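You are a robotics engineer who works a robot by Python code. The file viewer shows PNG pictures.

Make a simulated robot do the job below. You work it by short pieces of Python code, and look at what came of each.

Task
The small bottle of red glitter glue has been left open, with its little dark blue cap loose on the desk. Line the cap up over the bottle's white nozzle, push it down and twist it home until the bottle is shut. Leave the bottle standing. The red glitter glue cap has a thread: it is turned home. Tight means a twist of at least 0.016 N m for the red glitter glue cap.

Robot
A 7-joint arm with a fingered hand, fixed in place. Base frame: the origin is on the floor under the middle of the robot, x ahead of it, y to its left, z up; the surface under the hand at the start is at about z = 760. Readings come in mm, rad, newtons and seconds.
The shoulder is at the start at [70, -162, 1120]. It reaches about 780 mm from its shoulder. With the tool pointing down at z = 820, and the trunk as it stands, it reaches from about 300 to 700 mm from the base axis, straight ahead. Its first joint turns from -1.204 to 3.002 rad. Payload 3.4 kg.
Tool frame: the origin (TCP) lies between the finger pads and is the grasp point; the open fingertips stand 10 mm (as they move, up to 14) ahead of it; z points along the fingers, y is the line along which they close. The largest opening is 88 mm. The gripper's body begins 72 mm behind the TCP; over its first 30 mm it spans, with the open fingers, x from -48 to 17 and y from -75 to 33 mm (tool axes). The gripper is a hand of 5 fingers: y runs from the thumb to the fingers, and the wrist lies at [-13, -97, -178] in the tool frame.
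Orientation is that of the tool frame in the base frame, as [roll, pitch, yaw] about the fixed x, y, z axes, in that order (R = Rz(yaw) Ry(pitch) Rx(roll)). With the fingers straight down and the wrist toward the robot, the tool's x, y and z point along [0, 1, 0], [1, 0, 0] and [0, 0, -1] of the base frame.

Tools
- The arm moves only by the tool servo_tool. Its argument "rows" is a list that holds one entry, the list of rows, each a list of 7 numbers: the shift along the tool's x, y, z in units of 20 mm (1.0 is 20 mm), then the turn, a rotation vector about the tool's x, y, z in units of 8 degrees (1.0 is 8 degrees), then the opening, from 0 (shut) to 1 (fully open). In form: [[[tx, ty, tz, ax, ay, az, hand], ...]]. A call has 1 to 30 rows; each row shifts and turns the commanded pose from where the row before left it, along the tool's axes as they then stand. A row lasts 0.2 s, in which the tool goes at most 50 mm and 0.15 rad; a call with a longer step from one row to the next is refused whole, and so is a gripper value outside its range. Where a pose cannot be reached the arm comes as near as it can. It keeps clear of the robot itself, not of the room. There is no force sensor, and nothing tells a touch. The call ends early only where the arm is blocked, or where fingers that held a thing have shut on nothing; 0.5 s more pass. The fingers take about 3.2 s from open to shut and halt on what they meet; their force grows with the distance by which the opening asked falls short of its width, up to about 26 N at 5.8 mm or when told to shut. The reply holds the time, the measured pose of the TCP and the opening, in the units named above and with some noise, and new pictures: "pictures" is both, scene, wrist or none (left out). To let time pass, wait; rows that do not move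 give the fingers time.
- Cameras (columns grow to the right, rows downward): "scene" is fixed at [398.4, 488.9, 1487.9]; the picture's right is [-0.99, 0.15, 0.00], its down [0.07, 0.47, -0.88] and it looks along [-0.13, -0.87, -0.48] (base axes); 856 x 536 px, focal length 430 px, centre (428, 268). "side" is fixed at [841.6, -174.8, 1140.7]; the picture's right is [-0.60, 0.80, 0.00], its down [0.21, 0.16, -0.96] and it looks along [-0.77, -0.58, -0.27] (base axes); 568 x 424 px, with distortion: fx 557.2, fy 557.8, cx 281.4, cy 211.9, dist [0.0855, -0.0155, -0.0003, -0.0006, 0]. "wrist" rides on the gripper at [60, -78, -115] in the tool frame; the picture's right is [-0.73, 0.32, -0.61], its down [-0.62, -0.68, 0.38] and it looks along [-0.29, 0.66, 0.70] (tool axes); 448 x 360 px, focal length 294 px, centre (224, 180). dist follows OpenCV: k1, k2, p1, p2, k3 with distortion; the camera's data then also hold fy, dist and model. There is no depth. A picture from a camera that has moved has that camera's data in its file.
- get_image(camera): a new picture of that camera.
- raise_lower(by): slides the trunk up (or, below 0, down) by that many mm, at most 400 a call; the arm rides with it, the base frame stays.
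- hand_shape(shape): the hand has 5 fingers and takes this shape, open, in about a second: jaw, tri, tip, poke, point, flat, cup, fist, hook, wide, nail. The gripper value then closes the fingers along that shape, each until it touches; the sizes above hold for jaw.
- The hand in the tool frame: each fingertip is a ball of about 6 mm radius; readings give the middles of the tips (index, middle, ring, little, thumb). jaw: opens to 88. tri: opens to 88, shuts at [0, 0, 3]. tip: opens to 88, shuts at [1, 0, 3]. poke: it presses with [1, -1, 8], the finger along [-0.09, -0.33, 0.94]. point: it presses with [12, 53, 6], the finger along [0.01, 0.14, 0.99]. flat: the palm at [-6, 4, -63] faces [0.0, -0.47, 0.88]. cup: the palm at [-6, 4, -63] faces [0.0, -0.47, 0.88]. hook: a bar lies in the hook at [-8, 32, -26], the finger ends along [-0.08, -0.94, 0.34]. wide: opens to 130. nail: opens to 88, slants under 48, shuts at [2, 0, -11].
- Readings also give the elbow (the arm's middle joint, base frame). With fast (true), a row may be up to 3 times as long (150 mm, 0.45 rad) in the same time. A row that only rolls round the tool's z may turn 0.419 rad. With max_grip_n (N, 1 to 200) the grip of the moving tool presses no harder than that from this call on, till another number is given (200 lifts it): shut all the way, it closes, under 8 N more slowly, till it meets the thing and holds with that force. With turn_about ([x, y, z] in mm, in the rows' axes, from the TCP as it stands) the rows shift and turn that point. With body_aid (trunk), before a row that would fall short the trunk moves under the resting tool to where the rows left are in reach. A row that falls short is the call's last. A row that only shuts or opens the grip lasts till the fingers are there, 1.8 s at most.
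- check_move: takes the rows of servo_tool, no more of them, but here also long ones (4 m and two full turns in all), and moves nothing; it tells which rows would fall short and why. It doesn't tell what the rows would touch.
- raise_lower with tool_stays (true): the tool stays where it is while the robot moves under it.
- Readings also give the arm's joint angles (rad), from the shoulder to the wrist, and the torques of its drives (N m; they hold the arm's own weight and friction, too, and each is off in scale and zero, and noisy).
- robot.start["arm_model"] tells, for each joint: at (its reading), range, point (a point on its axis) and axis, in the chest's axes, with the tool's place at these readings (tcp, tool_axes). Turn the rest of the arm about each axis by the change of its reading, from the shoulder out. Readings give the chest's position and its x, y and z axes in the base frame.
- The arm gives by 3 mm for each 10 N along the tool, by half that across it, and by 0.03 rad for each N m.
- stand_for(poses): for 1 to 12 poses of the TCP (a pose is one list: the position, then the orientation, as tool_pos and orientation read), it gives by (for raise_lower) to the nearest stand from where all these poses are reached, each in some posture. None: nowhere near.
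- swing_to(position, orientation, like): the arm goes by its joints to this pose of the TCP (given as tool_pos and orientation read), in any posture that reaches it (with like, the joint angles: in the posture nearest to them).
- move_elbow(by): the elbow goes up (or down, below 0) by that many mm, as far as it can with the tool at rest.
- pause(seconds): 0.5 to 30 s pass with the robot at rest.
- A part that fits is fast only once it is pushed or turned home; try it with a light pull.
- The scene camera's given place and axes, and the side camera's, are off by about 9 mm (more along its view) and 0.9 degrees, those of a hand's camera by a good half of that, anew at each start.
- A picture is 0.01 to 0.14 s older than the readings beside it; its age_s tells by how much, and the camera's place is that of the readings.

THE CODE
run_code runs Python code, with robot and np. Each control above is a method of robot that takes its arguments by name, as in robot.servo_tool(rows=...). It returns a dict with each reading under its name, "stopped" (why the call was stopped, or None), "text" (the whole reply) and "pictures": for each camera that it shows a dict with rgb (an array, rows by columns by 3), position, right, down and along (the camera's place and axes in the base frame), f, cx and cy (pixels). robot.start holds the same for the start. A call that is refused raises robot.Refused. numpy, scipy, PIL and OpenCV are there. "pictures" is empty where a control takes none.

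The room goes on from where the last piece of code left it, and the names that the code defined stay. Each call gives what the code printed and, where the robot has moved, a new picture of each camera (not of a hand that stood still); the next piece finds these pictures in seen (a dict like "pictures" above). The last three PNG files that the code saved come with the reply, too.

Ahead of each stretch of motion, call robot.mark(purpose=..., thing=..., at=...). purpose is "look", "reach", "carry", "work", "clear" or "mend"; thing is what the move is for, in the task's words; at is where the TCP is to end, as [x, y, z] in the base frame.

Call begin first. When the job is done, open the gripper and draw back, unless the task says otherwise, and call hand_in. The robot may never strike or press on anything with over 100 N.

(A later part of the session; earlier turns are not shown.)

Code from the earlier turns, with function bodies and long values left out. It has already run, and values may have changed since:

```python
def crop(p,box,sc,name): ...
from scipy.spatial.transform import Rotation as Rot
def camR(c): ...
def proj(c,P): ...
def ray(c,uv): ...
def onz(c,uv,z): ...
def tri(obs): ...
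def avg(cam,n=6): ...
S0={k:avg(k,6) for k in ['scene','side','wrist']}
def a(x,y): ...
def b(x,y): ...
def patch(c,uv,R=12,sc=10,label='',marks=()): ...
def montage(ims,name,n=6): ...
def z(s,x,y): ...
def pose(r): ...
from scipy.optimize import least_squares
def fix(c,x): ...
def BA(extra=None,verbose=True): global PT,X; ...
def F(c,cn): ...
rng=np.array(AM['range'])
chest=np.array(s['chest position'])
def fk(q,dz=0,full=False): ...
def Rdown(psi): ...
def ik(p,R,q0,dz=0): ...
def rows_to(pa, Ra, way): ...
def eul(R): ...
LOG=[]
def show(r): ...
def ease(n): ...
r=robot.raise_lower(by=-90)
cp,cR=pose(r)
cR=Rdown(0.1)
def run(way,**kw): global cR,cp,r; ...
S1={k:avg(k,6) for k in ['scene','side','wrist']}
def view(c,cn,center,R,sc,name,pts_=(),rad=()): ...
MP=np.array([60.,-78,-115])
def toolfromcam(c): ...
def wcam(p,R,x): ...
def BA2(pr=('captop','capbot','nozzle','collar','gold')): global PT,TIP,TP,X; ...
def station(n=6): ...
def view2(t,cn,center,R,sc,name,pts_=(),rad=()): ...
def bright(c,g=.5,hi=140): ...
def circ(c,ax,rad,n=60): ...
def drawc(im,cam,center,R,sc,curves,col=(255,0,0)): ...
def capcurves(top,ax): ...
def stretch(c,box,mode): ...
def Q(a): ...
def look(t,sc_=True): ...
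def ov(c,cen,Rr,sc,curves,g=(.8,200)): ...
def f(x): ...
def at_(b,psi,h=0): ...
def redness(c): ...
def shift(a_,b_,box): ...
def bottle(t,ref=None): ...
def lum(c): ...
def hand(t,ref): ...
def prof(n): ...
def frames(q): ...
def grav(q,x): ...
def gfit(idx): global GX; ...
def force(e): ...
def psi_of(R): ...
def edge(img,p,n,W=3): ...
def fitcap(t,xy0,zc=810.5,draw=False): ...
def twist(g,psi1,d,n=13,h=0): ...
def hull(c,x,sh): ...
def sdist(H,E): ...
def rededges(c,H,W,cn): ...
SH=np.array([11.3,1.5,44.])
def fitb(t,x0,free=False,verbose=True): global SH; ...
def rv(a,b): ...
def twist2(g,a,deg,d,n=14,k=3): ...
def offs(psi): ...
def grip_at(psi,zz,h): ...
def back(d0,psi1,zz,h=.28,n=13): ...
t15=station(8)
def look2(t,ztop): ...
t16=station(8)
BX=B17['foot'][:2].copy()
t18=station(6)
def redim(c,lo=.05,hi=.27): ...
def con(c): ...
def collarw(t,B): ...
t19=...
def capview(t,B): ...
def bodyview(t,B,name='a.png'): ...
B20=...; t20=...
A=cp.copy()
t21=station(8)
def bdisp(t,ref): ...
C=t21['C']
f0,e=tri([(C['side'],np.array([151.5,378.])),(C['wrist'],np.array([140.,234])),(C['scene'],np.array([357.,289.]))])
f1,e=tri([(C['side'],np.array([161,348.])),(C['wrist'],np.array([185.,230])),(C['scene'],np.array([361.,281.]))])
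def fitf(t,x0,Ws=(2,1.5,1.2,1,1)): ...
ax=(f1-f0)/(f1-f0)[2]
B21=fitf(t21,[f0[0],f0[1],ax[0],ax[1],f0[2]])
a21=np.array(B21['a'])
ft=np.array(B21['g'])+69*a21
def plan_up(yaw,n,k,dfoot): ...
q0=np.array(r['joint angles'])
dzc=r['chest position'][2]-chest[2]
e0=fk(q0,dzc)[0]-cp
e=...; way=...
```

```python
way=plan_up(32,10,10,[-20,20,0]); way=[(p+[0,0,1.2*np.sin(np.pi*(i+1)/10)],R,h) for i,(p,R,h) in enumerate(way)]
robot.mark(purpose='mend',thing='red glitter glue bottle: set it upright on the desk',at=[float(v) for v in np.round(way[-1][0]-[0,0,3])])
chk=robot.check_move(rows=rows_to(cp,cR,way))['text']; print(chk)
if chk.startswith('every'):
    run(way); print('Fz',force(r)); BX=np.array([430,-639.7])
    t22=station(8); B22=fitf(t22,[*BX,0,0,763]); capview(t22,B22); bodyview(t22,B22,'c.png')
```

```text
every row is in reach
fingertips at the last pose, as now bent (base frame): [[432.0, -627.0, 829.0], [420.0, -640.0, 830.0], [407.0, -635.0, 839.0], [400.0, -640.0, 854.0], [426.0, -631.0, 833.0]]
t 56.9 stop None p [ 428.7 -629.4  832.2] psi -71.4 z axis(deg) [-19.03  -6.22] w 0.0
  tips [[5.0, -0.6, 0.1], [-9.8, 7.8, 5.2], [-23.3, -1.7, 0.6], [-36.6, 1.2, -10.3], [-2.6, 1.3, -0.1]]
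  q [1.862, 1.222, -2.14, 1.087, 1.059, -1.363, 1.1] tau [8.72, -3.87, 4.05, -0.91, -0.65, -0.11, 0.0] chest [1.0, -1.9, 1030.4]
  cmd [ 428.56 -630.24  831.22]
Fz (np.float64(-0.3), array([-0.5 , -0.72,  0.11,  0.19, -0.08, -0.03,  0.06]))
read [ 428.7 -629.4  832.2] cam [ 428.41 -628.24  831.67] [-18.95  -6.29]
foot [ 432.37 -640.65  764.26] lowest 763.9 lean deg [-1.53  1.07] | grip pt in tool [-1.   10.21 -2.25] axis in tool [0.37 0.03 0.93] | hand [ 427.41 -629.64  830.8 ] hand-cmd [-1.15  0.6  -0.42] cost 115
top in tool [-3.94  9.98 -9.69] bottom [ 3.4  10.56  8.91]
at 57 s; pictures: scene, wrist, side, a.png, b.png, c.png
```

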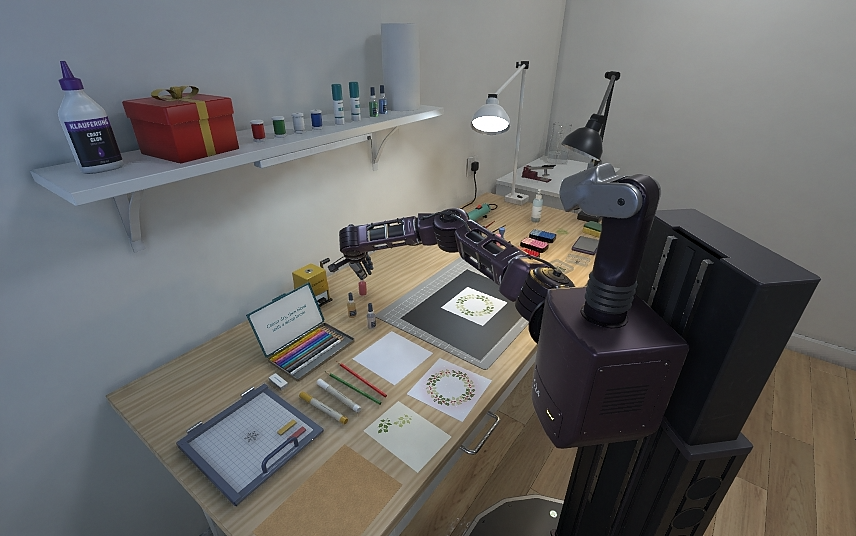

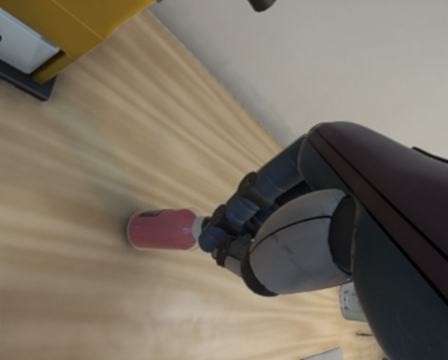

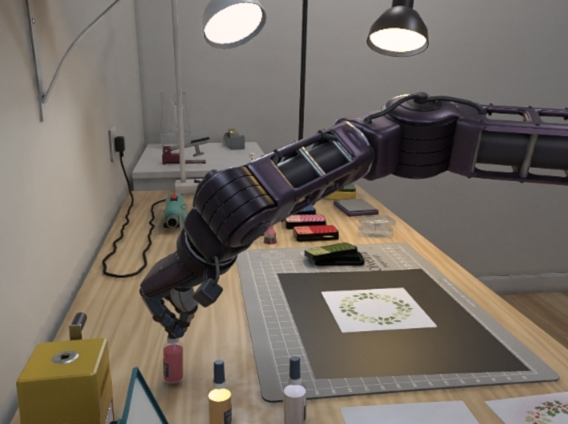

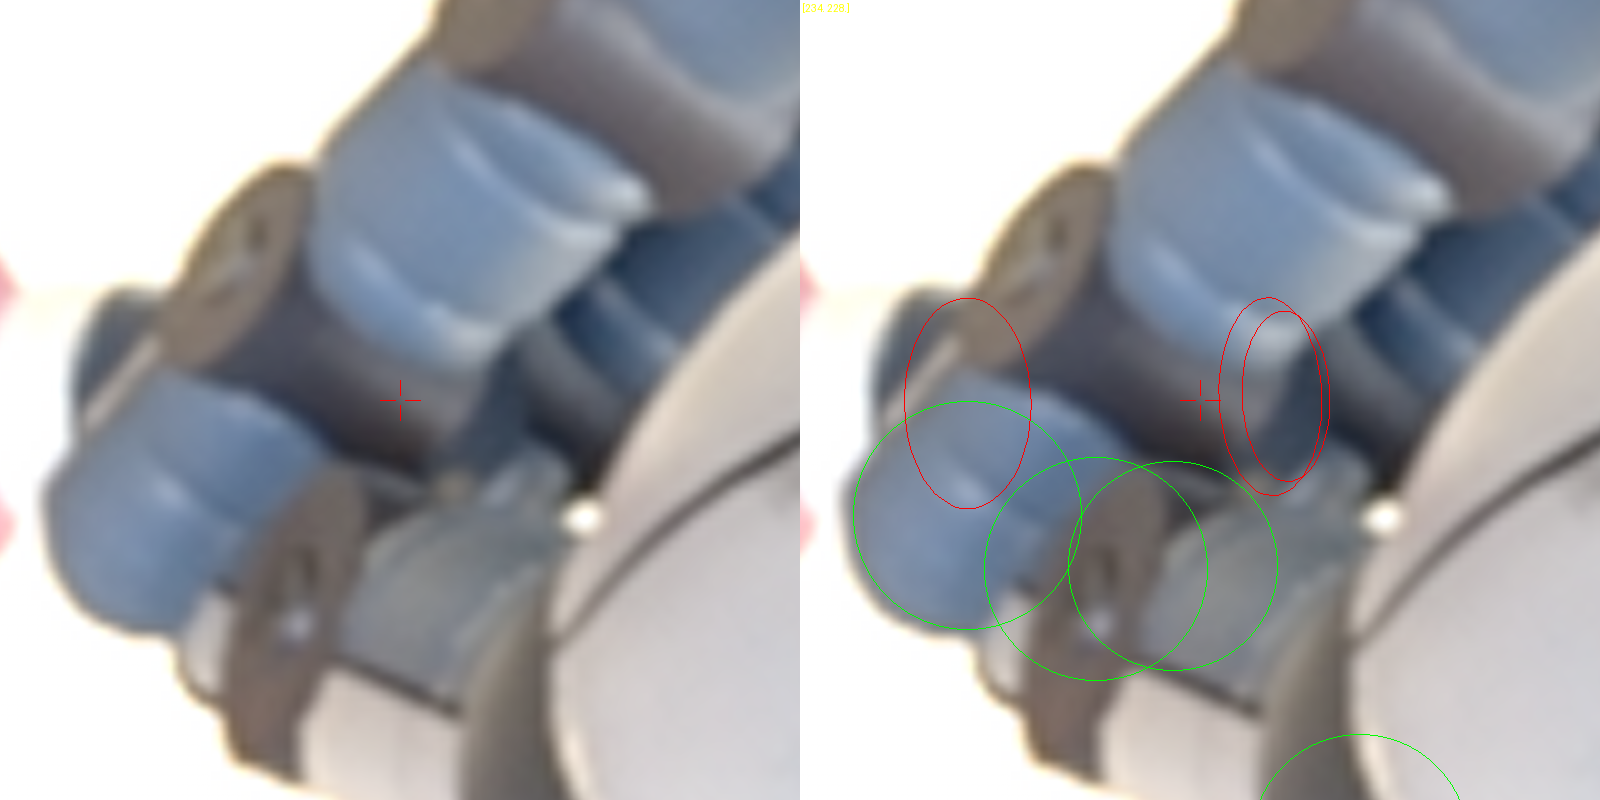

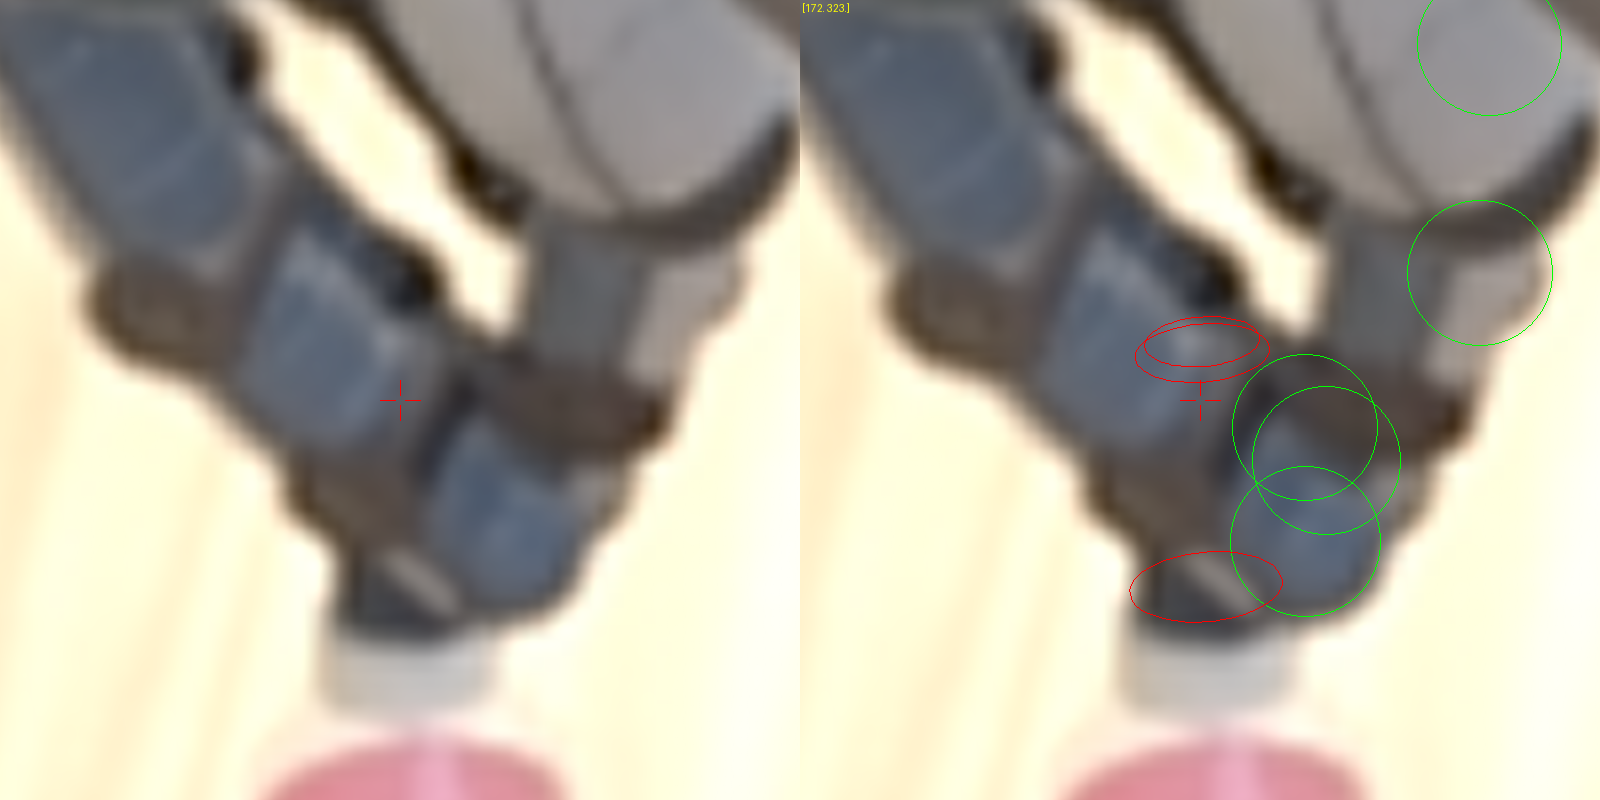

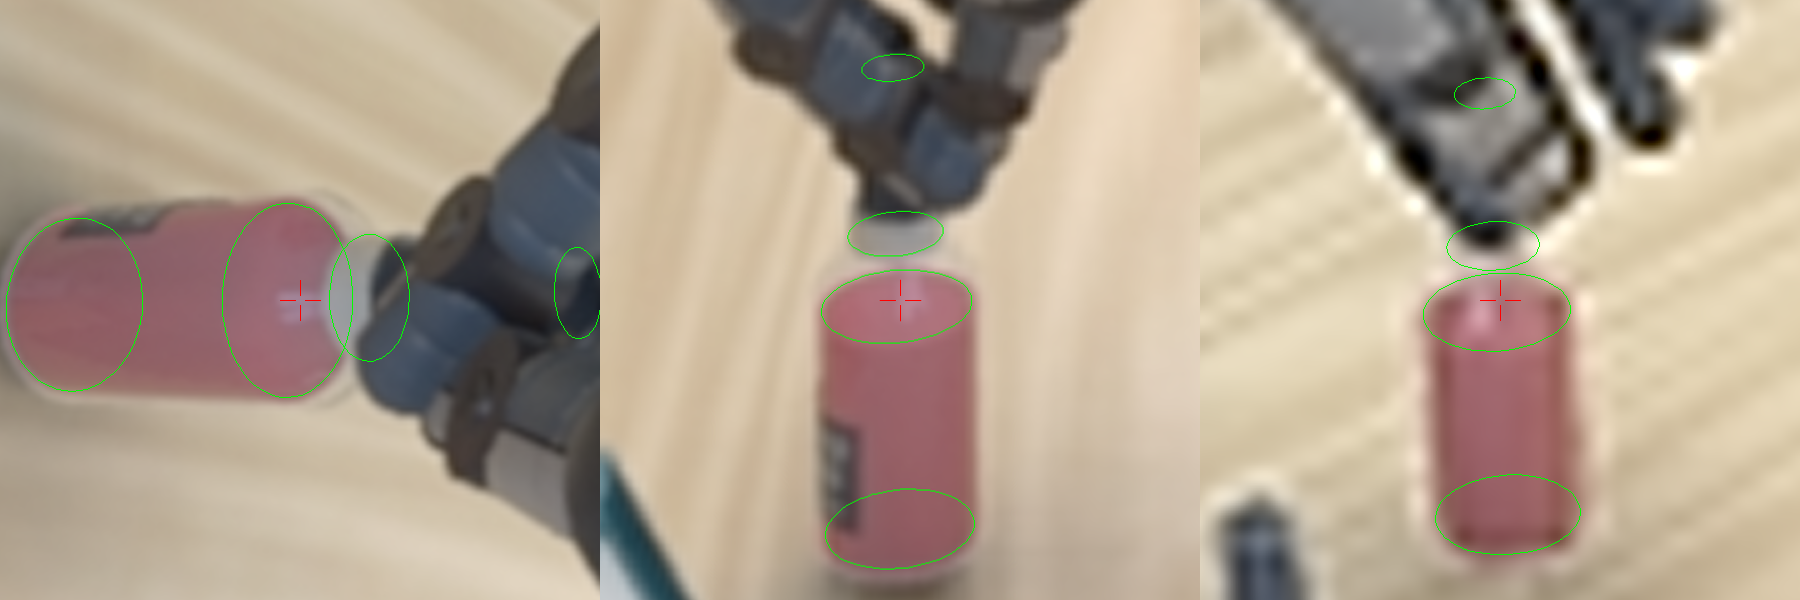

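```python
wt=wcam(np.zeros(3),np.eye(3),X[12:18])
def onx(uv,x): v=ray(wt,uv); return wt['position']+v*(x-wt['position'][0])/v[0]
montage([patch(bright(c,.7,110),cen,R=40,sc=6,label=str(cen)) for c,cen in[(S0['wrist'],(255,160)),(S1['wrist'],(240,190)),(t22['S']['wrist'],(228,215))]],'a.png',3)
A=cp.copy(); way=[(A+np.array([0,0,-5.3])*u,cR,0) for u in ease(5)]
run(way); print('Fz',force(r))
t23=station(8); B23=fitf(t23,[432.3,-640.6,0,0,760.3]); bodyview(t23,B23,'c.png')
```

```text
t 58.2 stop None p [ 428.1 -627.9  827.7] psi -71.5 z axis(deg) [-19.05  -6.18] w 0.0
  tips [[5.0, -0.6, 0.1], [-9.8, 7.8, 5.2], [-23.3, -1.7, 0.6], [-36.6, 1.2, -10.3], [-2.6, 1.3, -0.1]]
  q [1.85, 1.218, -2.14, 1.084, 1.059, -1.354, 1.108] tau [8.08, -3.55, 3.67, -1.02, -0.25, 0.04, -0.06] chest [0.7, -1.5, 1030.5]
  cmd [ 428.56 -630.24  825.92]
Fz (np.float64(2.2), array([-0.31, -0.87,  0.2 , -0.12,  0.06,  0.09, -0.01]))
read [ 428.1 -627.9  827.7] cam [ 429.27 -628.01  827.05] [-19.03  -6.27]
foot [ 431.95 -640.24  760.65] lowest 760.4 lean deg [-0.81  0.92] | grip pt in tool [-1.05 10.18 -2.52] axis in tool [0.36 0.02 0.93] | hand [ 427.83 -629.44  826.94] hand-cmd [-0.73  0.8   1.02] cost 111
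at 58 s; pictures: scene, wrist, side, a.png, c.png
```

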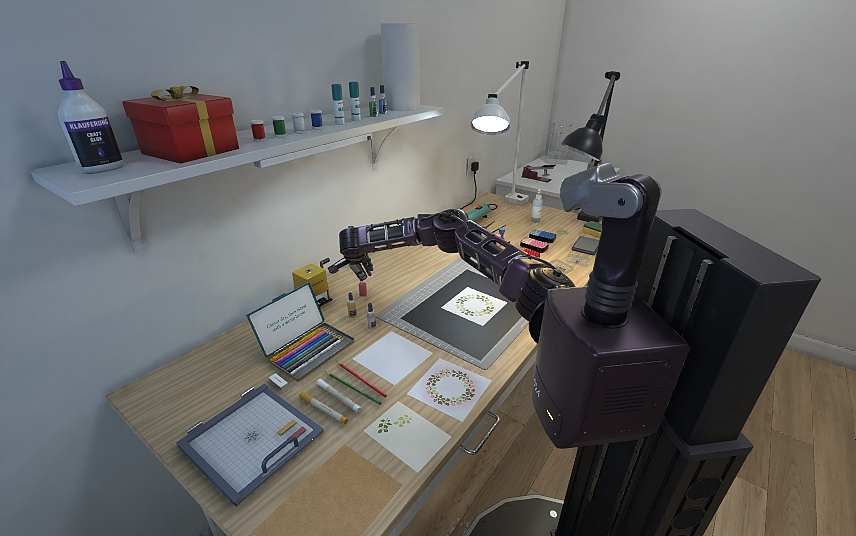

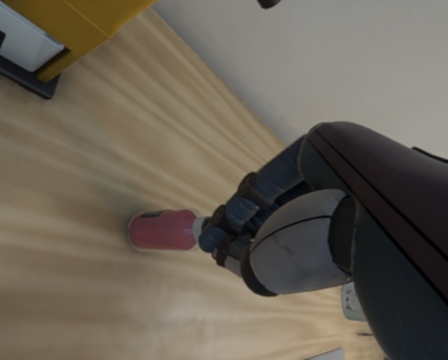

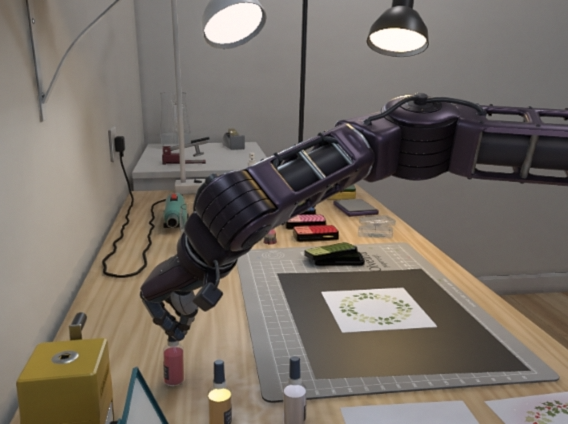

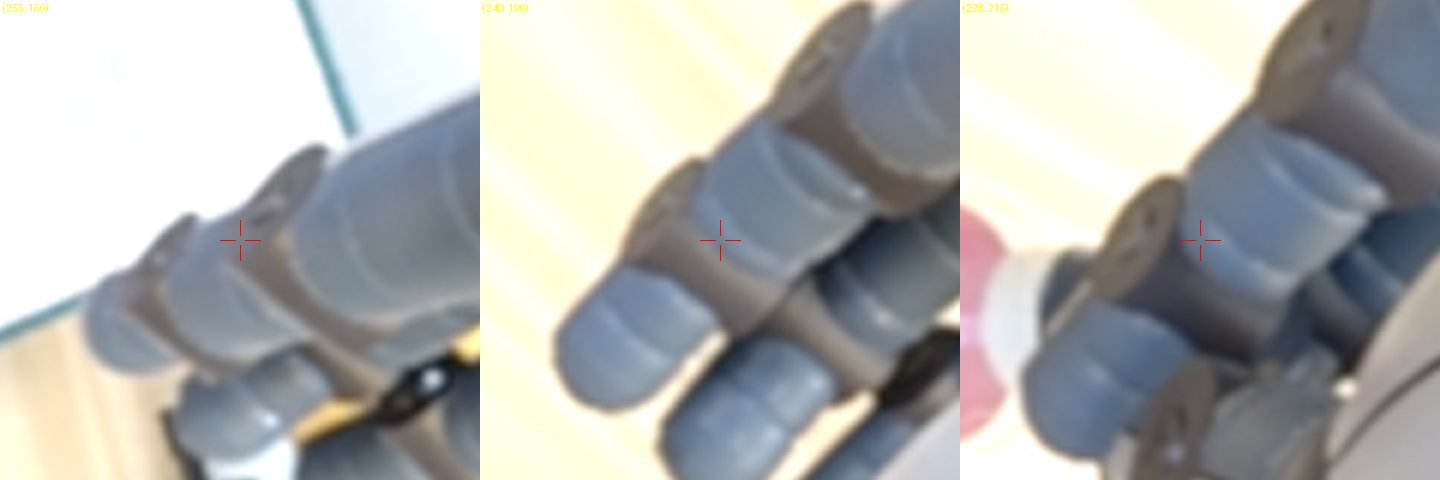

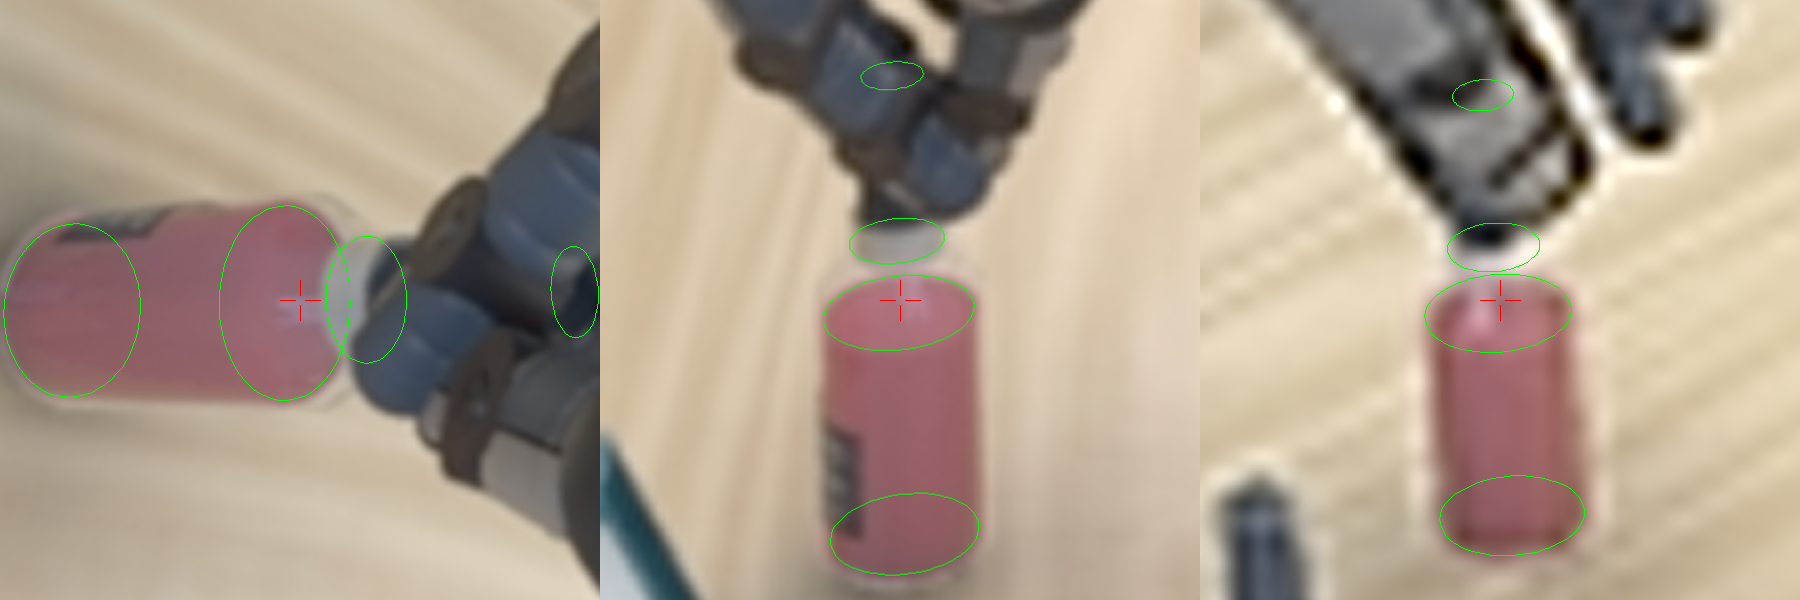

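```python
for n,tp,d,p_ in[(88,(237.5,173.4),(241.7,162.8),(262,153.3)),(32,(222.5,208.7),(230.8,185.3),(257,160.3)),(0,(209.8,240),(217.5,214.7),(247.2,183.7))]:
    print(n,onx(tp,5),onx(d,12),onx(p_,12.3))
```

```text
88 [ 5.   49.56  2.64] [ 12.    43.05 -11.9 ] [ 12.3   38.11 -30.09]
32 [ 5.   20.5   2.01] [ 12.    25.71 -10.81] [ 12.3   34.12 -27.89]
0 [ 5.   -0.65  0.92] [ 12.     5.79 -10.57] [ 12.3   17.66 -27.33]
at 58 s; pictures: none, as the robot has not moved
```

```python
robot.mark(purpose='mend',thing='little dark blue cap: free it from between the fingers',at=[423,-613,827])
yh=cR[:,1].copy(); yh[2]=0; yh/=np.linalg.norm(yh); print(cR[:,1])
A=cp.copy(); n=8
way=[(A-cR[:,1]*16.5*(i+1)/n-[0,0,.6*(i+1)/n],cR,.364*(i+1)/n) for i in range(n)]
chk=robot.check_move(rows=rows_to(cp,cR,way))['text']; print(chk)
if chk.startswith('every'):
    run(way); print('Fz',force(r), r['elbow'])
    t24=station(6); B24=fitf(t24,B23['x']); capview(t24,B24); bodyview(t24,B24,'c.png')
```

```text
[ 0.32 -0.95 -0.01]
every row is in reach
fingertips at the last pose, as now bent (base frame): [[427.0, -611.0, 823.0], [414.0, -624.0, 824.0], [402.0, -619.0, 833.0], [394.0, -624.0, 848.0], [420.0, -615.0, 827.0]]
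t 60.2 stop None p [ 423.4 -611.5  825.6] psi -71.5 z axis(deg) [-19.05  -6.18] w 36.6
  tips [[7.1, 28.8, 3.7], [-11.2, 21.2, 1.6], [-22.8, 22.0, -0.2], [-36.2, 22.7, -9.6], [-0.3, -21.7, 1.5]]
  q [1.873, 1.258, -2.135, 1.199, 1.025, -1.408, 1.169] tau [8.81, -3.38, 4.33, -1.07, -0.54, -0.07, -0.08] chest [0.9, -1.8, 1030.4]
  cmd [ 423.28 -614.61  825.41]
Fz (np.float64(-0.3), array([-0.08, -0.14,  0.11, -0.12,  0.03,  0.04, -0.02])) [186.7, -448.1, 1048.0]
read [ 423.4 -611.5  825.6] cam [ 422.01 -612.27  826.93] [-19.05  -6.19]
Traceback (most recent call last):
  File "code49", line 9, in <module>
    t24=station(6); B24=fitf(t24,B23['x']); capview(t24,B24); bodyview(t24,B24,'c.png')
                        ~~~~^^^^^^^^^^^^^^
  File "code44", line 11, in fitf
    o=least_squares(f,x,loss='soft_l1',f_scale=2,x_scale=[1,1,.02,.02]+[1]*4); x=o.x
  File "code44", line 10, in <lambda>
    f=lambda x:np.r_[np.concatenate([sdist(hull(c,x,SH),E[cn])/{'scene':.4,'side':.3,'wrist':.5}[cn] for cn,c in cams(x).items()]),np.tile((x[5:8]-[-.5,-1,-1])/.8,4)]
                                     ~~~~~^^^^^^^^^^^^^^^^^^^^
  File "code31", line 7, in sdist
    d=np.roll(H,-1,0)-H; n=d[:,::-1]*[1,-1]/np.linalg.norm(d,axis=1)[:,None]; return ((E[:,None]-H[None])*n[None]).sum(2).max(1)
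                                                                                       ~~~~~~~~~^~~~~~~~
ValueError: operands could not be broadcast together with shapes (0,1) (1,43,2)
at 63 s; pictures: scene, wrist, side
```

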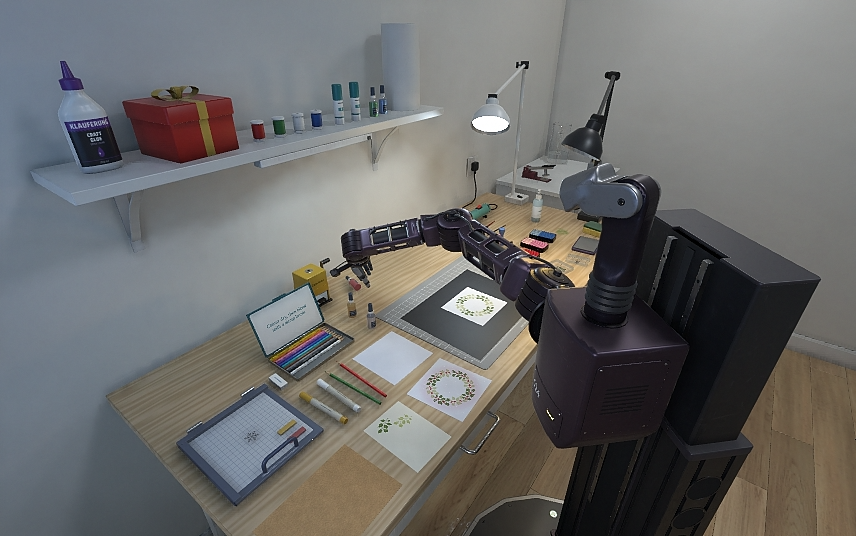

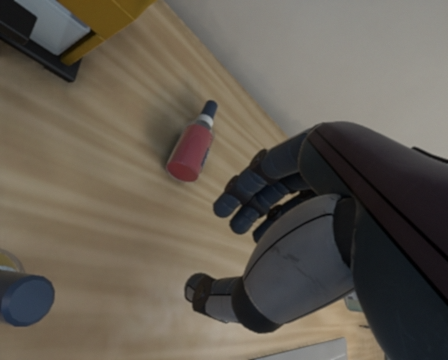

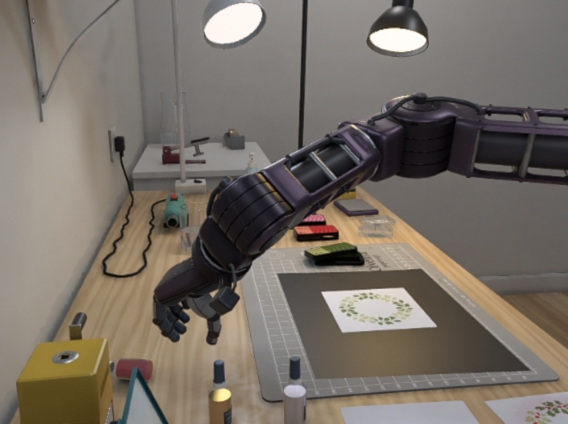

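```python
ta=station(3)
r=robot.pause(seconds=1.0); show(r)
t25=station(8)
print('moved px',shift(redness(ta['S']['wrist']),redness(t25['S']['wrist']),(160,115,222,190)),shift(redness(ta['S']['side']),redness(t25['S']['side']),(110,352,160,385)))
patch(bright(t25['C']['wrist'],.7,200),(195,140),R=50,sc=9).save('a.png'); patch(bright(t25['C']['side'],.7,200),(130,365),R=50,sc=9).save('b.png'); patch(bright(t25['C']['scene'],.7,200),(350,280),R=25,sc=18).save('c.png')
```

```text
read [ 423.4 -611.5  825.6] cam [ 422.01 -612.27  826.93] [-19.05  -6.19]
t 63.9 stop None p [ 423.4 -611.6  825.7] psi -71.5 z axis(deg) [-19.05  -6.18] w 32.6
  tips [[5.3, 21.7, 3.3], [-9.9, 22.3, 3.3], [-22.8, 22.0, -0.2], [-36.2, 22.7, -9.6], [-0.3, -21.7, 1.5]]
  q [1.873, 1.257, -2.135, 1.199, 1.025, -1.408, 1.169] tau [8.91, -3.45, 4.26, -0.99, -0.52, -0.1, -0.03] chest [0.9, -1.8, 1030.4]
read [ 423.4 -611.6  825.7] cam [ 422.13 -612.28  826.92] [-19.05  -6.19]
moved px [-0.03 -0.02] [-0.05  0.1 ]
at 64 s; pictures: scene, wrist, side, a.png, b.png, c.png
```

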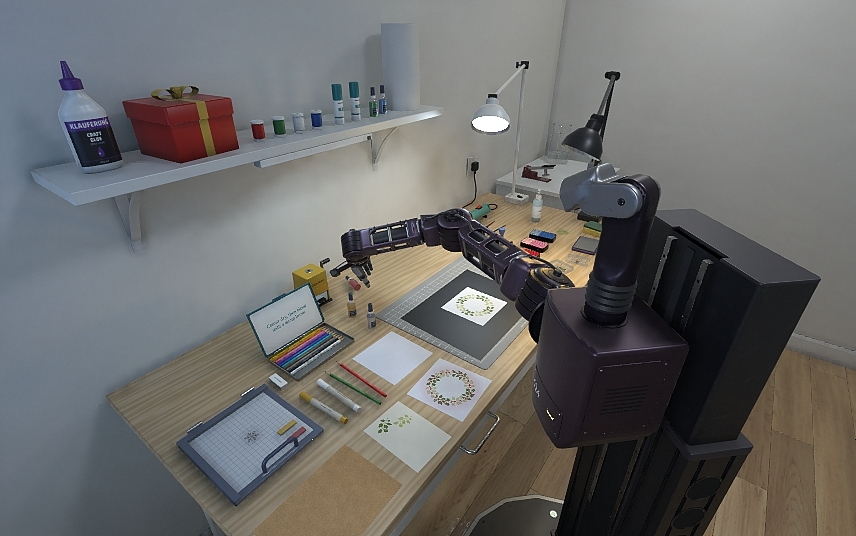

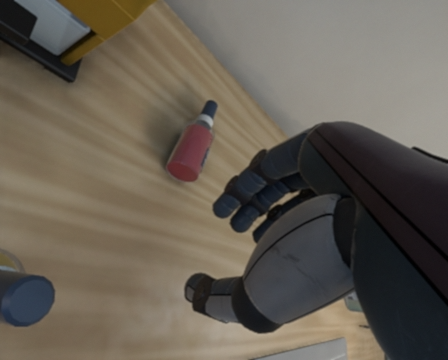

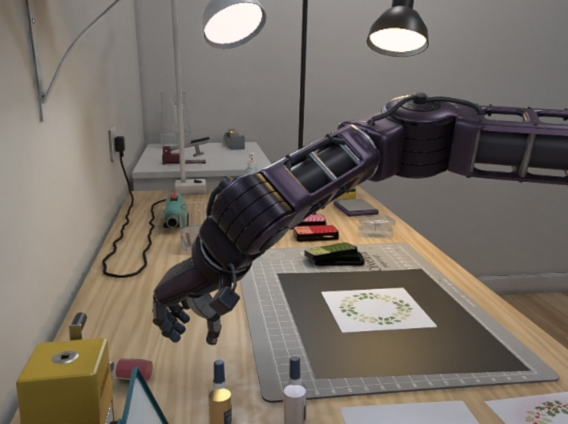

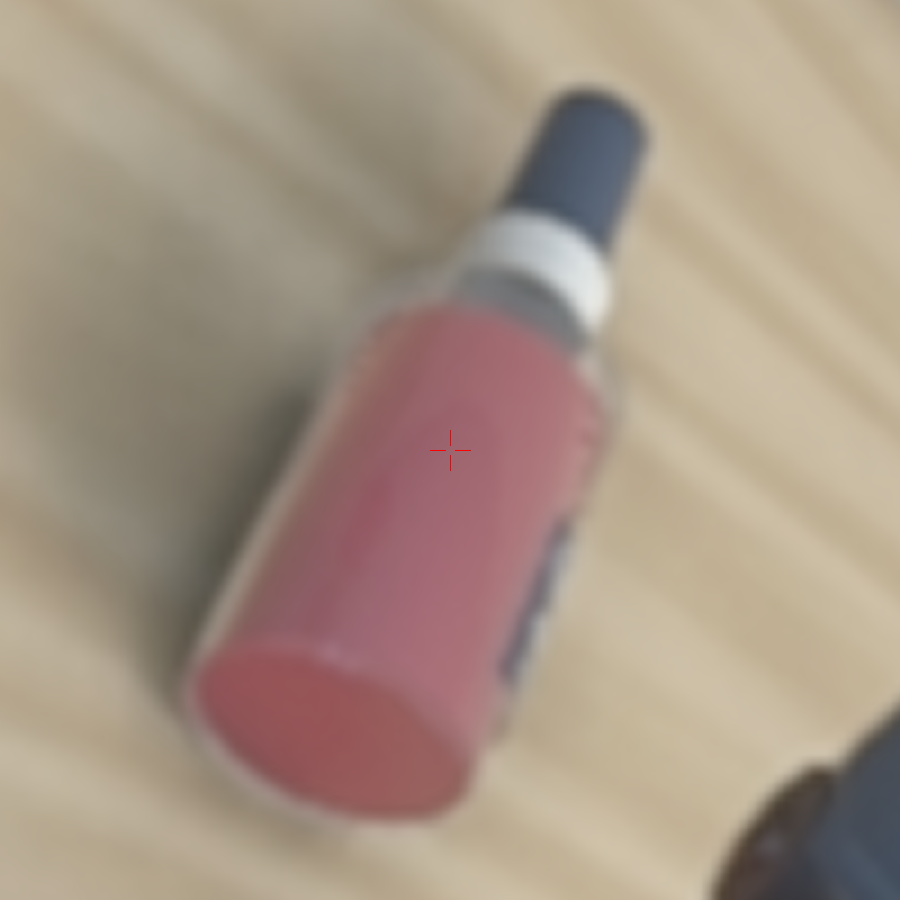

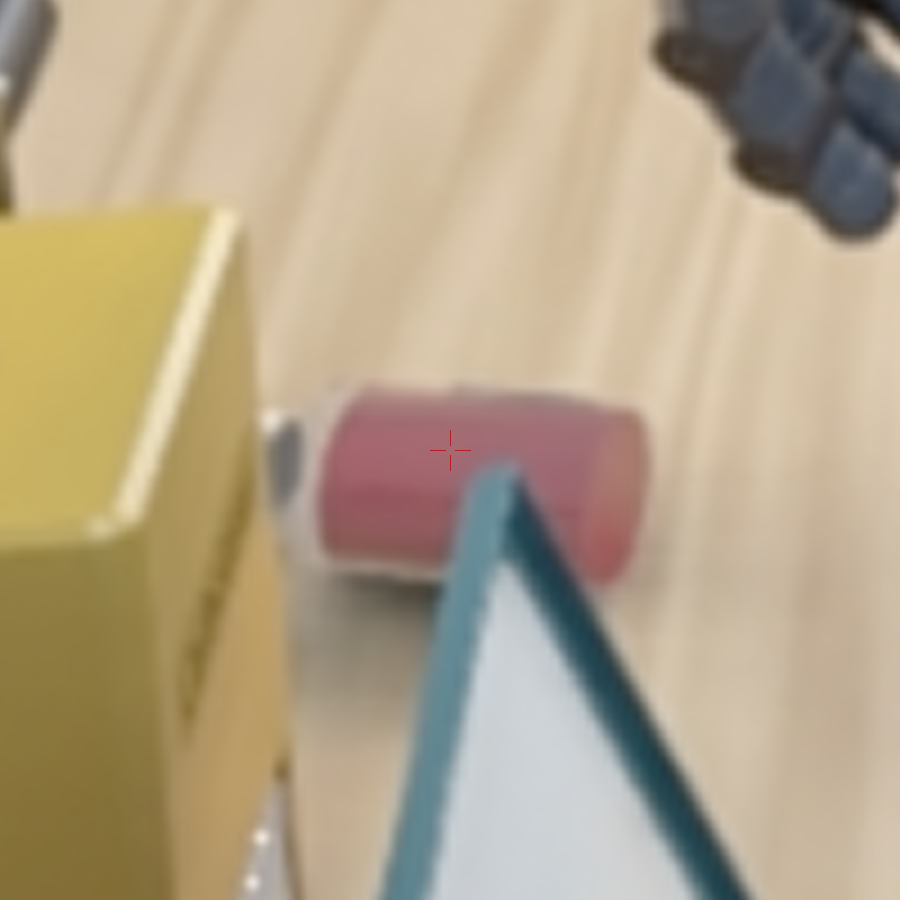

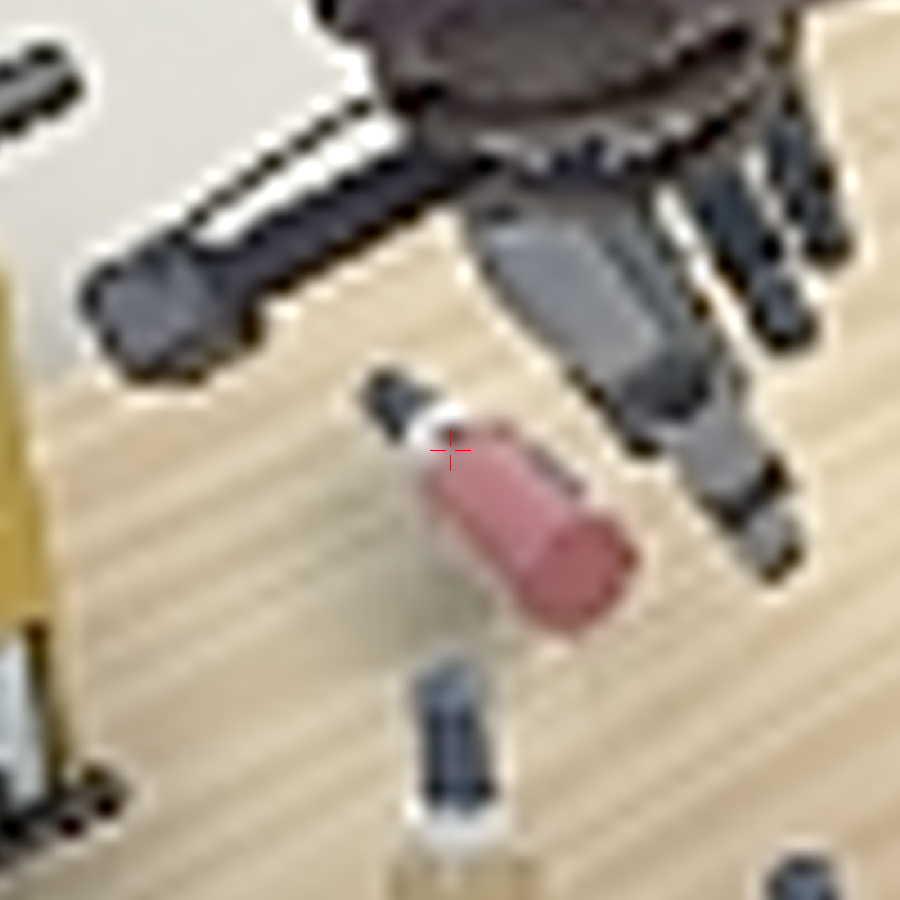

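```python
C=t25['C']
FT0,e=tri([(C['wrist'],np.array([182,171.7])),(C['side'],np.array([148.6,370.2])),(C['scene'],np.array([357.1,286.8]))]); print(FT0,e)
CT0,e=tri([(C['wrist'],np.array([211.7,104.8])),(C['scene'],np.array([346.3,276.9]))]); print(CT0,e,onz(C['wrist'],(211.7,104.8),772),onz(C['wrist'],(182,171.7),772))
d=CT0-FT0; print(np.linalg.norm(d),np.degrees(np.arctan2(d[1],d[0])))
print('desk back edge',onz(C['wrist'],(158,0),760.3),onz(C['wrist'],(286,135),760.3),onz(t19['C']['wrist'],(0,57),760.3),onz(t19['C']['wrist'],(300,73),760.3))
print('sharp base',onz(C['wrist'],(72,82),760.3),onz(t16['C']['wrist'],(163,149),760.3),onz(t16['C']['wrist'],(224,139),760.3),onz(t16['C']['wrist'],(126,68),760.3))
print('crank end',tri([(t16['C']['wrist'],np.array([311.,103])),(t19['C']['wrist'],np.array([71.,10])),(t18['C']['wrist'],np.array([175.,10]))]))
print('crank root',tri([(t16['C']['wrist'],np.array([292.,72])),(t15['C']['wrist'],np.array([308.,88])),(C['side'],z(3,230,972))]))
print('gold',tri([(C['wrist'],np.array([32.,300])),(C['side'],np.array([218.5,361.6]))]),PT['gold'])
```

```text
[ 447.83 -666.54  772.46] [array([0.1, 0.1]), array([-0.,  0.]), array([-0.,  0.])]
[ 482.26 -738.94  769.09] [array([-0.6, -0. ]), array([ 0.1, -0.2])] [ 482.21 -735.34  772.  ] [ 447.77 -666.97  772.  ]
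80.2429301785732 -64.56888846744829
desk back edge [ 572.89 -732.32  760.3 ] [ 400.3  -913.13  760.3 ] [ 566.12 -744.2   760.3 ] [  242.86 -1079.18   760.3 ]
sharp base [ 523.82 -625.06  760.3 ] [ 524.73 -624.43  760.3 ] [ 583.29 -679.38  760.3 ] [ 583.65 -566.09  760.3 ]
crank end (array([ 524.32, -672.62,  873.47]), [array([-1. , -0.3]), array([-0.8, -2.5]), array([1.1, 1.2])])
crank root (array([ 542.8 , -655.91,  875.07]), [array([ 2.7, -2.1]), array([0.9, 1.1]), array([1. , 2.1])])
gold (array([ 463.34, -533.08,  837.36]), [array([ 0.4, -1.6]), array([ 0.3, -0.1])]) [ 463.28 -533.47  837.07]
at 64 s; pictures: none, as the robot has not moved
```

```python
def RT(psi,t,s_=0): return Rdown(psi)@Rot.from_rotvec([0,-np.radians(t),0]).as_matrix() if s_==0 else Rdown(psi)@Rot.from_rotvec([-np.radians(s_),0,0]).as_matrix()@Rot.from_rotvec([0,-np.radians(t),0]).as_matrix()
print(RT(0,35).T@[0,0,-1],RT(0,0,20).T@[0,0,-1])
seeds=[np.array(LOG[i]['joint angles']) for i in(0,2,7,15,18,19)]
def best(p,R,dz=-90):
    out=[]
    for q0 in seeds:
        def f(q):
            P,M=fk(q,dz); m=np.minimum(q-rng[:,0],rng[:,1]-q); m[3]=min(q[3]-.3,m[3])
            return np.r_[P-p,200*Rot.from_matrix(M@R.T).as_rotvec(),10*np.maximum(0,.35-m)]
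        o=least_squares(f,q0,max_nfev=25); q=o.x; m=np.minimum(q-rng[:,0],rng[:,1]-q); m[3]=min(q[3]-.3,m[3])
        out.append((m.min()-np.linalg.norm(o.fun[:6])/20,q))
        if out[-1][0]>.3: break
    return max(out,key=lambda a_:a_[0])
u0=np.array([np.cos(np.radians(-63.5)),np.sin(np.radians(-63.5)),0]); P1=np.r_[FT0[:2],774]+24*u0
for t in(15,25,35,45):
    for s_ in(0,15):
        m,q=best(P1,RT(26.5,t,s_)); print('grasp1',t,s_,round(m,2),q,fk(q,-90,True)[2][3])
for P in([340,-600,774],[300,-540,777]):
    for h in(-200,-215,-230,-20,-5,10,25):
        m1,q1=best(np.array(P),RT(h+90,30)); m2,q2=best(np.array(P),RT(h-90,35)); print(P,h,round(m1,2),q1,round(m2,2),q2)
```

```text
[ 0.57 -0.    0.82] [ 0.   -0.34  0.94]
grasp1 15 0 -1.66 [ 1.09  1.1  -0.39  0.21  1.44 -1.14 -1.69] [ 214.39 -432.38  984.7 ]
grasp1 15 15 -1.83 [ 0.95  1.16 -0.52  0.21 -1.13  1.11  1.32] [ 195.18 -439.14  970.61]
grasp1 25 0 -0.63 [ 1.05  1.11 -0.49  0.24  1.61 -1.04 -1.79] [ 211.17 -432.96  978.44]
grasp1 25 15 -0.84 [ 0.89  1.15 -0.44  0.23 -1.11  1.03  1.2 ] [ 192.6  -438.78  963.93]
grasp1 35 0 0.28 [ 0.77  1.26 -0.69  0.58  1.99 -0.78 -1.74] [ 163.61 -450.28  965.61]
grasp1 35 15 0.12 [ 0.6   1.19 -0.32  0.46  2.18 -0.85 -1.99] [ 161.63 -445.44  944.77]
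grasp1 45 0 0.57 [ 0.27  1.23 -0.1   0.87  1.7  -0.62 -1.64] [ 125.37 -452.33  936.98]
grasp1 45 15 0.48 [ 0.2   1.1   0.23  0.78  1.89 -0.68 -1.92] [ 123.83 -440.3   904.94]
[340, -600, 774] -200 -0.12 [-1.24  2.34 -0.12  0.9   2.16 -1.27  1.44] 0.3 [ 0.25  1.69 -1.02  0.98 -0.    1.11  0.38]
[340, -600, 774] -215 -0.34 [ 1.54  0.95 -2.35  0.46  1.66 -1.71  1.46] 0.35 [-0.8   1.17  0.87  1.25  2.06 -1.06 -2.01]
[340, -600, 774] -230 -1.3 [-1.62  2.29  0.15  0.28  2.39 -1.72  1.49] 0.39 [-0.76  1.06  0.93  1.46  1.72 -0.92 -1.58]
[340, -600, 774] -20 0.23 [-0.23  1.7  -0.59  0.91  0.    1.17  0.45] -0.25 [ 1.65  1.02 -2.39  0.73  1.5  -1.65  1.4 ]
[340, -600, 774] -5 -0.25 [ 0.84  1.43 -1.17  0.52  2.58 -1.59 -2.71] -0.02 [-1.15  2.32 -0.08  1.08  1.89 -1.19  1.41]
[340, -600, 774] 10 -1.18 [ 1.06  1.29 -1.3   0.26  2.38 -1.82 -2.95] 0.15 [-0.99  2.24 -0.08  1.33  1.55 -1.11  1.47]
[340, -600, 774] 25 -2.1 [ 1.06  1.23 -0.96  0.23  1.92 -1.95 -3.14] 0.32 [-0.84  2.14 -0.1   1.52  1.22 -1.07  1.48]
[300, -540, 777] -200 0.2 [-0.93  2.33 -0.22  1.43  1.96 -1.21  1.79] 0.54 [ 1.02  1.91 -1.67  1.47 -0.2   0.87  0.48]
[300, -540, 777] -215 0.1 [-1.04  2.36 -0.24  1.23  2.23 -1.3   1.76] 0.56 [ 1.28  2.01 -1.8   1.66 -0.45  0.6   0.84]
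[300, -540, 777] -230 -0.05 [-1.15  2.36 -0.27  1.03  2.49 -1.43  1.75] 0.35 [-0.8   0.82  1.07  1.82  1.52 -1.02 -1.4 ]
[300, -540, 777] -20 0.48 [ 1.05  1.88 -1.64  1.43 -0.33  0.93  0.64] 0.13 [-1.01  2.36 -0.2   1.34  2.03 -1.26  1.68]
[300, -540, 777] -5 0.24 [ 0.18  1.83 -1.08  1.24  0.    1.17  0.24] 0.22 [-0.9   2.33 -0.19  1.54  1.74 -1.18  1.73]
[300, -540, 777] 10 -0.03 [-0.34  1.8  -0.64  1.04 -0.01  1.41  0.06] 0.27 [-0.8   2.29 -0.23  1.72  1.45 -1.13  1.77]
[300, -540, 777] 25 -0.35 [ 1.57  1.53 -2.05  0.83  2.55 -1.72 -3.01] 0.32 [-0.69  2.24 -0.29  1.88  1.16 -1.09  1.79]
at 64 s; pictures: none, as the robot has not moved
```

```python
def hspheres(w):
    h=w/2+6
    S=[((5,h,3),6),((-9,h,3),6),((0,-h,2),6.5),((5,h+7,-10),7),((-9,h+8,-8),7),((5,max(36,h),-27),8),((-9,max(40,h+6),-25),8),((-23,max(40,h+4),-25),8),((-38,35,-32),8),((5,25,-65),14),((-35,22,-65),14),((0,-h-6,-12),8),((0,-38,-45),15),((0,-45,-80),22),((-20,-20,-90),30),((-13,-55,-122),40),((-13,-97,-178),45),((63,-85,-123),22),((35,-72,-122),12)]
    return np.array([a_ for a_,_ in S],float),np.array([b_ for _,b_ in S],float)
nW=np.array([.72,-.693,0]); mW=np.array([.693,.72,0])
def boxd(P,c,hs):
    q=np.abs(np.c_[(P-c)@nW,(P-c)@mW,(P-c)[:,2]])-hs; return np.linalg.norm(np.maximum(q,0),axis=1)+np.minimum(q.max(1),0)
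def cyld(P,xy,r_,top): return np.hypot(np.maximum(np.linalg.norm(P[:,:2]-xy,axis=1)-r_,0),np.maximum(P[:,2]-top,0))
OBS=dict(gold=lambda P:cyld(P,[463.3,-533.4],12,838),silver=lambda P:cyld(P,[410.5,-474],12,838),sharp=lambda P:boxd(P,np.array([581,-623,815]),np.array([41,41,55])),crank=lambda P:boxd(P,np.array([537,-660,865]),np.array([8,22,18])),
 lid=lambda P:boxd(P,np.array([615,-445,825]),np.array([35,98,62])),wall=lambda P:920-P@nW,desk=lambda P:np.where(np.arange(len(P))>4,P[:,2]-763,999),ink=lambda P:cyld(P,[-40,-705],60,795))
def clear(way,extra={}):
    o={}
    for p,R,h in way:
        S,rr=hspheres(max(h*88,20)); P=S@R.T+p
        for k,f in {**OBS,**extra}.items(): o[k]=min(o.get(k,999),round(float((f(P)-rr).min())))
    return o
for dz in(-90,-20):
  for P in([305,-630,774],[270,-600,777]):
    for h in(-25,-15,-5):
        m1,q1=best(np.array(P),RT(h+90,42),dz); m2,q2=best(np.array(P),RT(h-90,32),dz); cl=clear([(np.array(P),RT(h-90,32),.5)]); print(dz,P,h,round(m1,2),q1,round(m2,2),q2,cl['gold'],cl['silver'])
def seq(P,h):
    P=np.array(P,float); Z=np.array([0,0,1.])
    return [(cp+20*Z,RT(-30,20),.5),(P1+50*Z,RT(26.5,42),.5),(P1,RT(26.5,42),.5),(P1+20*Z,RT(26.5,42),.5),(P+20*Z,RT(h+90,42),.5),(P,RT(h+90,42),.5),(P+50*Z,RT(h+90,42),.5),(P+80*Z,RT(h,30),.5),(P+50*Z,RT(h-90,32),.5),(P,RT(h-90,32),.5),(P+40*Z,RT(h-90,20),.5),(np.array([370,-620,800.]),RT(-90,-58),.5)]
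for P in([305,-630,774],[270,-600,777]):
    for h in(-25,-15,-5): print(P,h,robot.check_move(rows=rows_to(cp,cR,seq(P,h)))['text'].split('\n')[0])
```

```text
-90 [305, -630, 774] -25 0.32 [ 1.11  1.74 -1.84  0.97  0.04  1.09  0.26] -0.22 [ 1.65  1.12 -2.36  0.72  1.47 -1.62  1.41] 38 86
-90 [305, -630, 774] -15 0.03 [ 1.48  1.62 -2.22  0.7  -0.    1.36  0.18] -0.04 [-1.17  2.25 -0.16  0.97  2.03 -1.19  1.38] 17 73
-90 [305, -630, 774] -5 -0.52 [ 0.79  1.43 -1.57  0.33 -0.01  1.67  0.08] 0.11 [-1.03  2.2  -0.15  1.15  1.78 -1.12  1.44] 6 50
-90 [270, -600, 777] -25 0.42 [ 1.44  1.95 -1.97  1.25 -0.25  0.99  0.39] 0.11 [-1.03  2.26 -0.3   1.17  2.09 -1.21  1.56] 31 66
-90 [270, -600, 777] -15 0.2 [ 1.09  1.82 -1.85  1.07 -0.    1.2   0.14] 0.22 [-0.92  2.24 -0.3   1.32  1.88 -1.14  1.6 ] 26 41
-90 [270, -600, 777] -5 -0.16 [-0.91  1.27  0.83  0.85  2.42 -1.55 -2.79] 0.33 [-0.82  2.22 -0.33  1.45  1.68 -1.08  1.63] 35 21
-20 [305, -630, 774] -25 0.28 [-0.64  1.43 -0.11  0.76  0.03  1.13  0.17] -0.11 [ 1.32  0.98 -2.29  0.44  1.65 -1.47  1.34] 38 86
-20 [305, -630, 774] -15 -0.22 [ 0.02  1.26 -0.18  0.39  2.52 -1.49 -2.93] -0.0 [ 1.46  1.1  -2.31  0.78  1.44 -1.41  1.44] 17 73
-20 [305, -630, 774] -5 -1.05 [ 0.32  1.28 -0.69  0.25 -0.46  1.6   0.06] -0.16 [ 1.16  1.26 -1.67  1.    1.   -1.51  1.39] 6 50
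-20 [270, -600, 777] -25 0.35 [ 0.4   1.69 -1.63  1.1   0.61  1.06 -0.19] -0.13 [ 1.57  1.22 -2.35  1.02  1.44 -1.53  1.66] 31 66
-20 [270, -600, 777] -15 0.16 [ 1.08  1.62 -2.22  0.89  0.38  1.24 -0.13] -0.09 [-1.22  2.17 -0.06  1.19  1.82 -1.1   1.66] 26 41
-20 [270, -600, 777] -5 -0.1 [-0.28  1.44 -0.58  0.61  0.    1.48 -0.05] 0.01 [-1.12  2.1  -0.05  1.33  1.56 -1.09  1.71] 35 21
[305, -630, 774] -25 would fall short: row 10 (row 10: joint 1, 6 at its end (1 is at the shoulder); short by 28.0 mm and 0.0 rad; another posture of the arm reaches the last pose; with body_aid the robot looks for a place from which the rows are in reach)
[305, -630, 774] -15 every row is in reach
[305, -630, 774] -5 would fall short: row 5, 6, 7, 9, 10, 11, 12 (row 5: joint 3, 5 at its end (1 is at the shoulder); short by 53.0 mm and 0.349 rad; another posture of the arm reaches the last pose; with body_aid the robot looks for a place from which the rows are in reach)
[270, -600, 777] -25 would fall short: row 9, 10, 11, 12 (row 9: joint 2, 5 at its end (1 is at the shoulder); short by 28.0 mm and 1.501 rad; another posture of the arm reaches the last pose; with body_aid the robot looks for a place from which the rows are in reach)
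[270, -600, 777] -15 would fall short: row 9, 10, 11, 12 (row 9: joint 2, 5 at its end (1 is at the shoulder); short by 24.0 mm and 1.309 rad; another posture of the arm reaches the last pose; with body_aid the robot looks for a place from which the rows are in reach)
[270, -600, 777] -5 would fall short: row 7, 9, 10, 11, 12 (row 7: joint 5, 6 at its end (1 is at the shoulder); short by 30.0 mm and 0.017 rad; another posture of the arm reaches the last pose; with body_aid the robot looks for a place from which the rows are in reach)
at 64 s; pictures: scene, wrist, side
```

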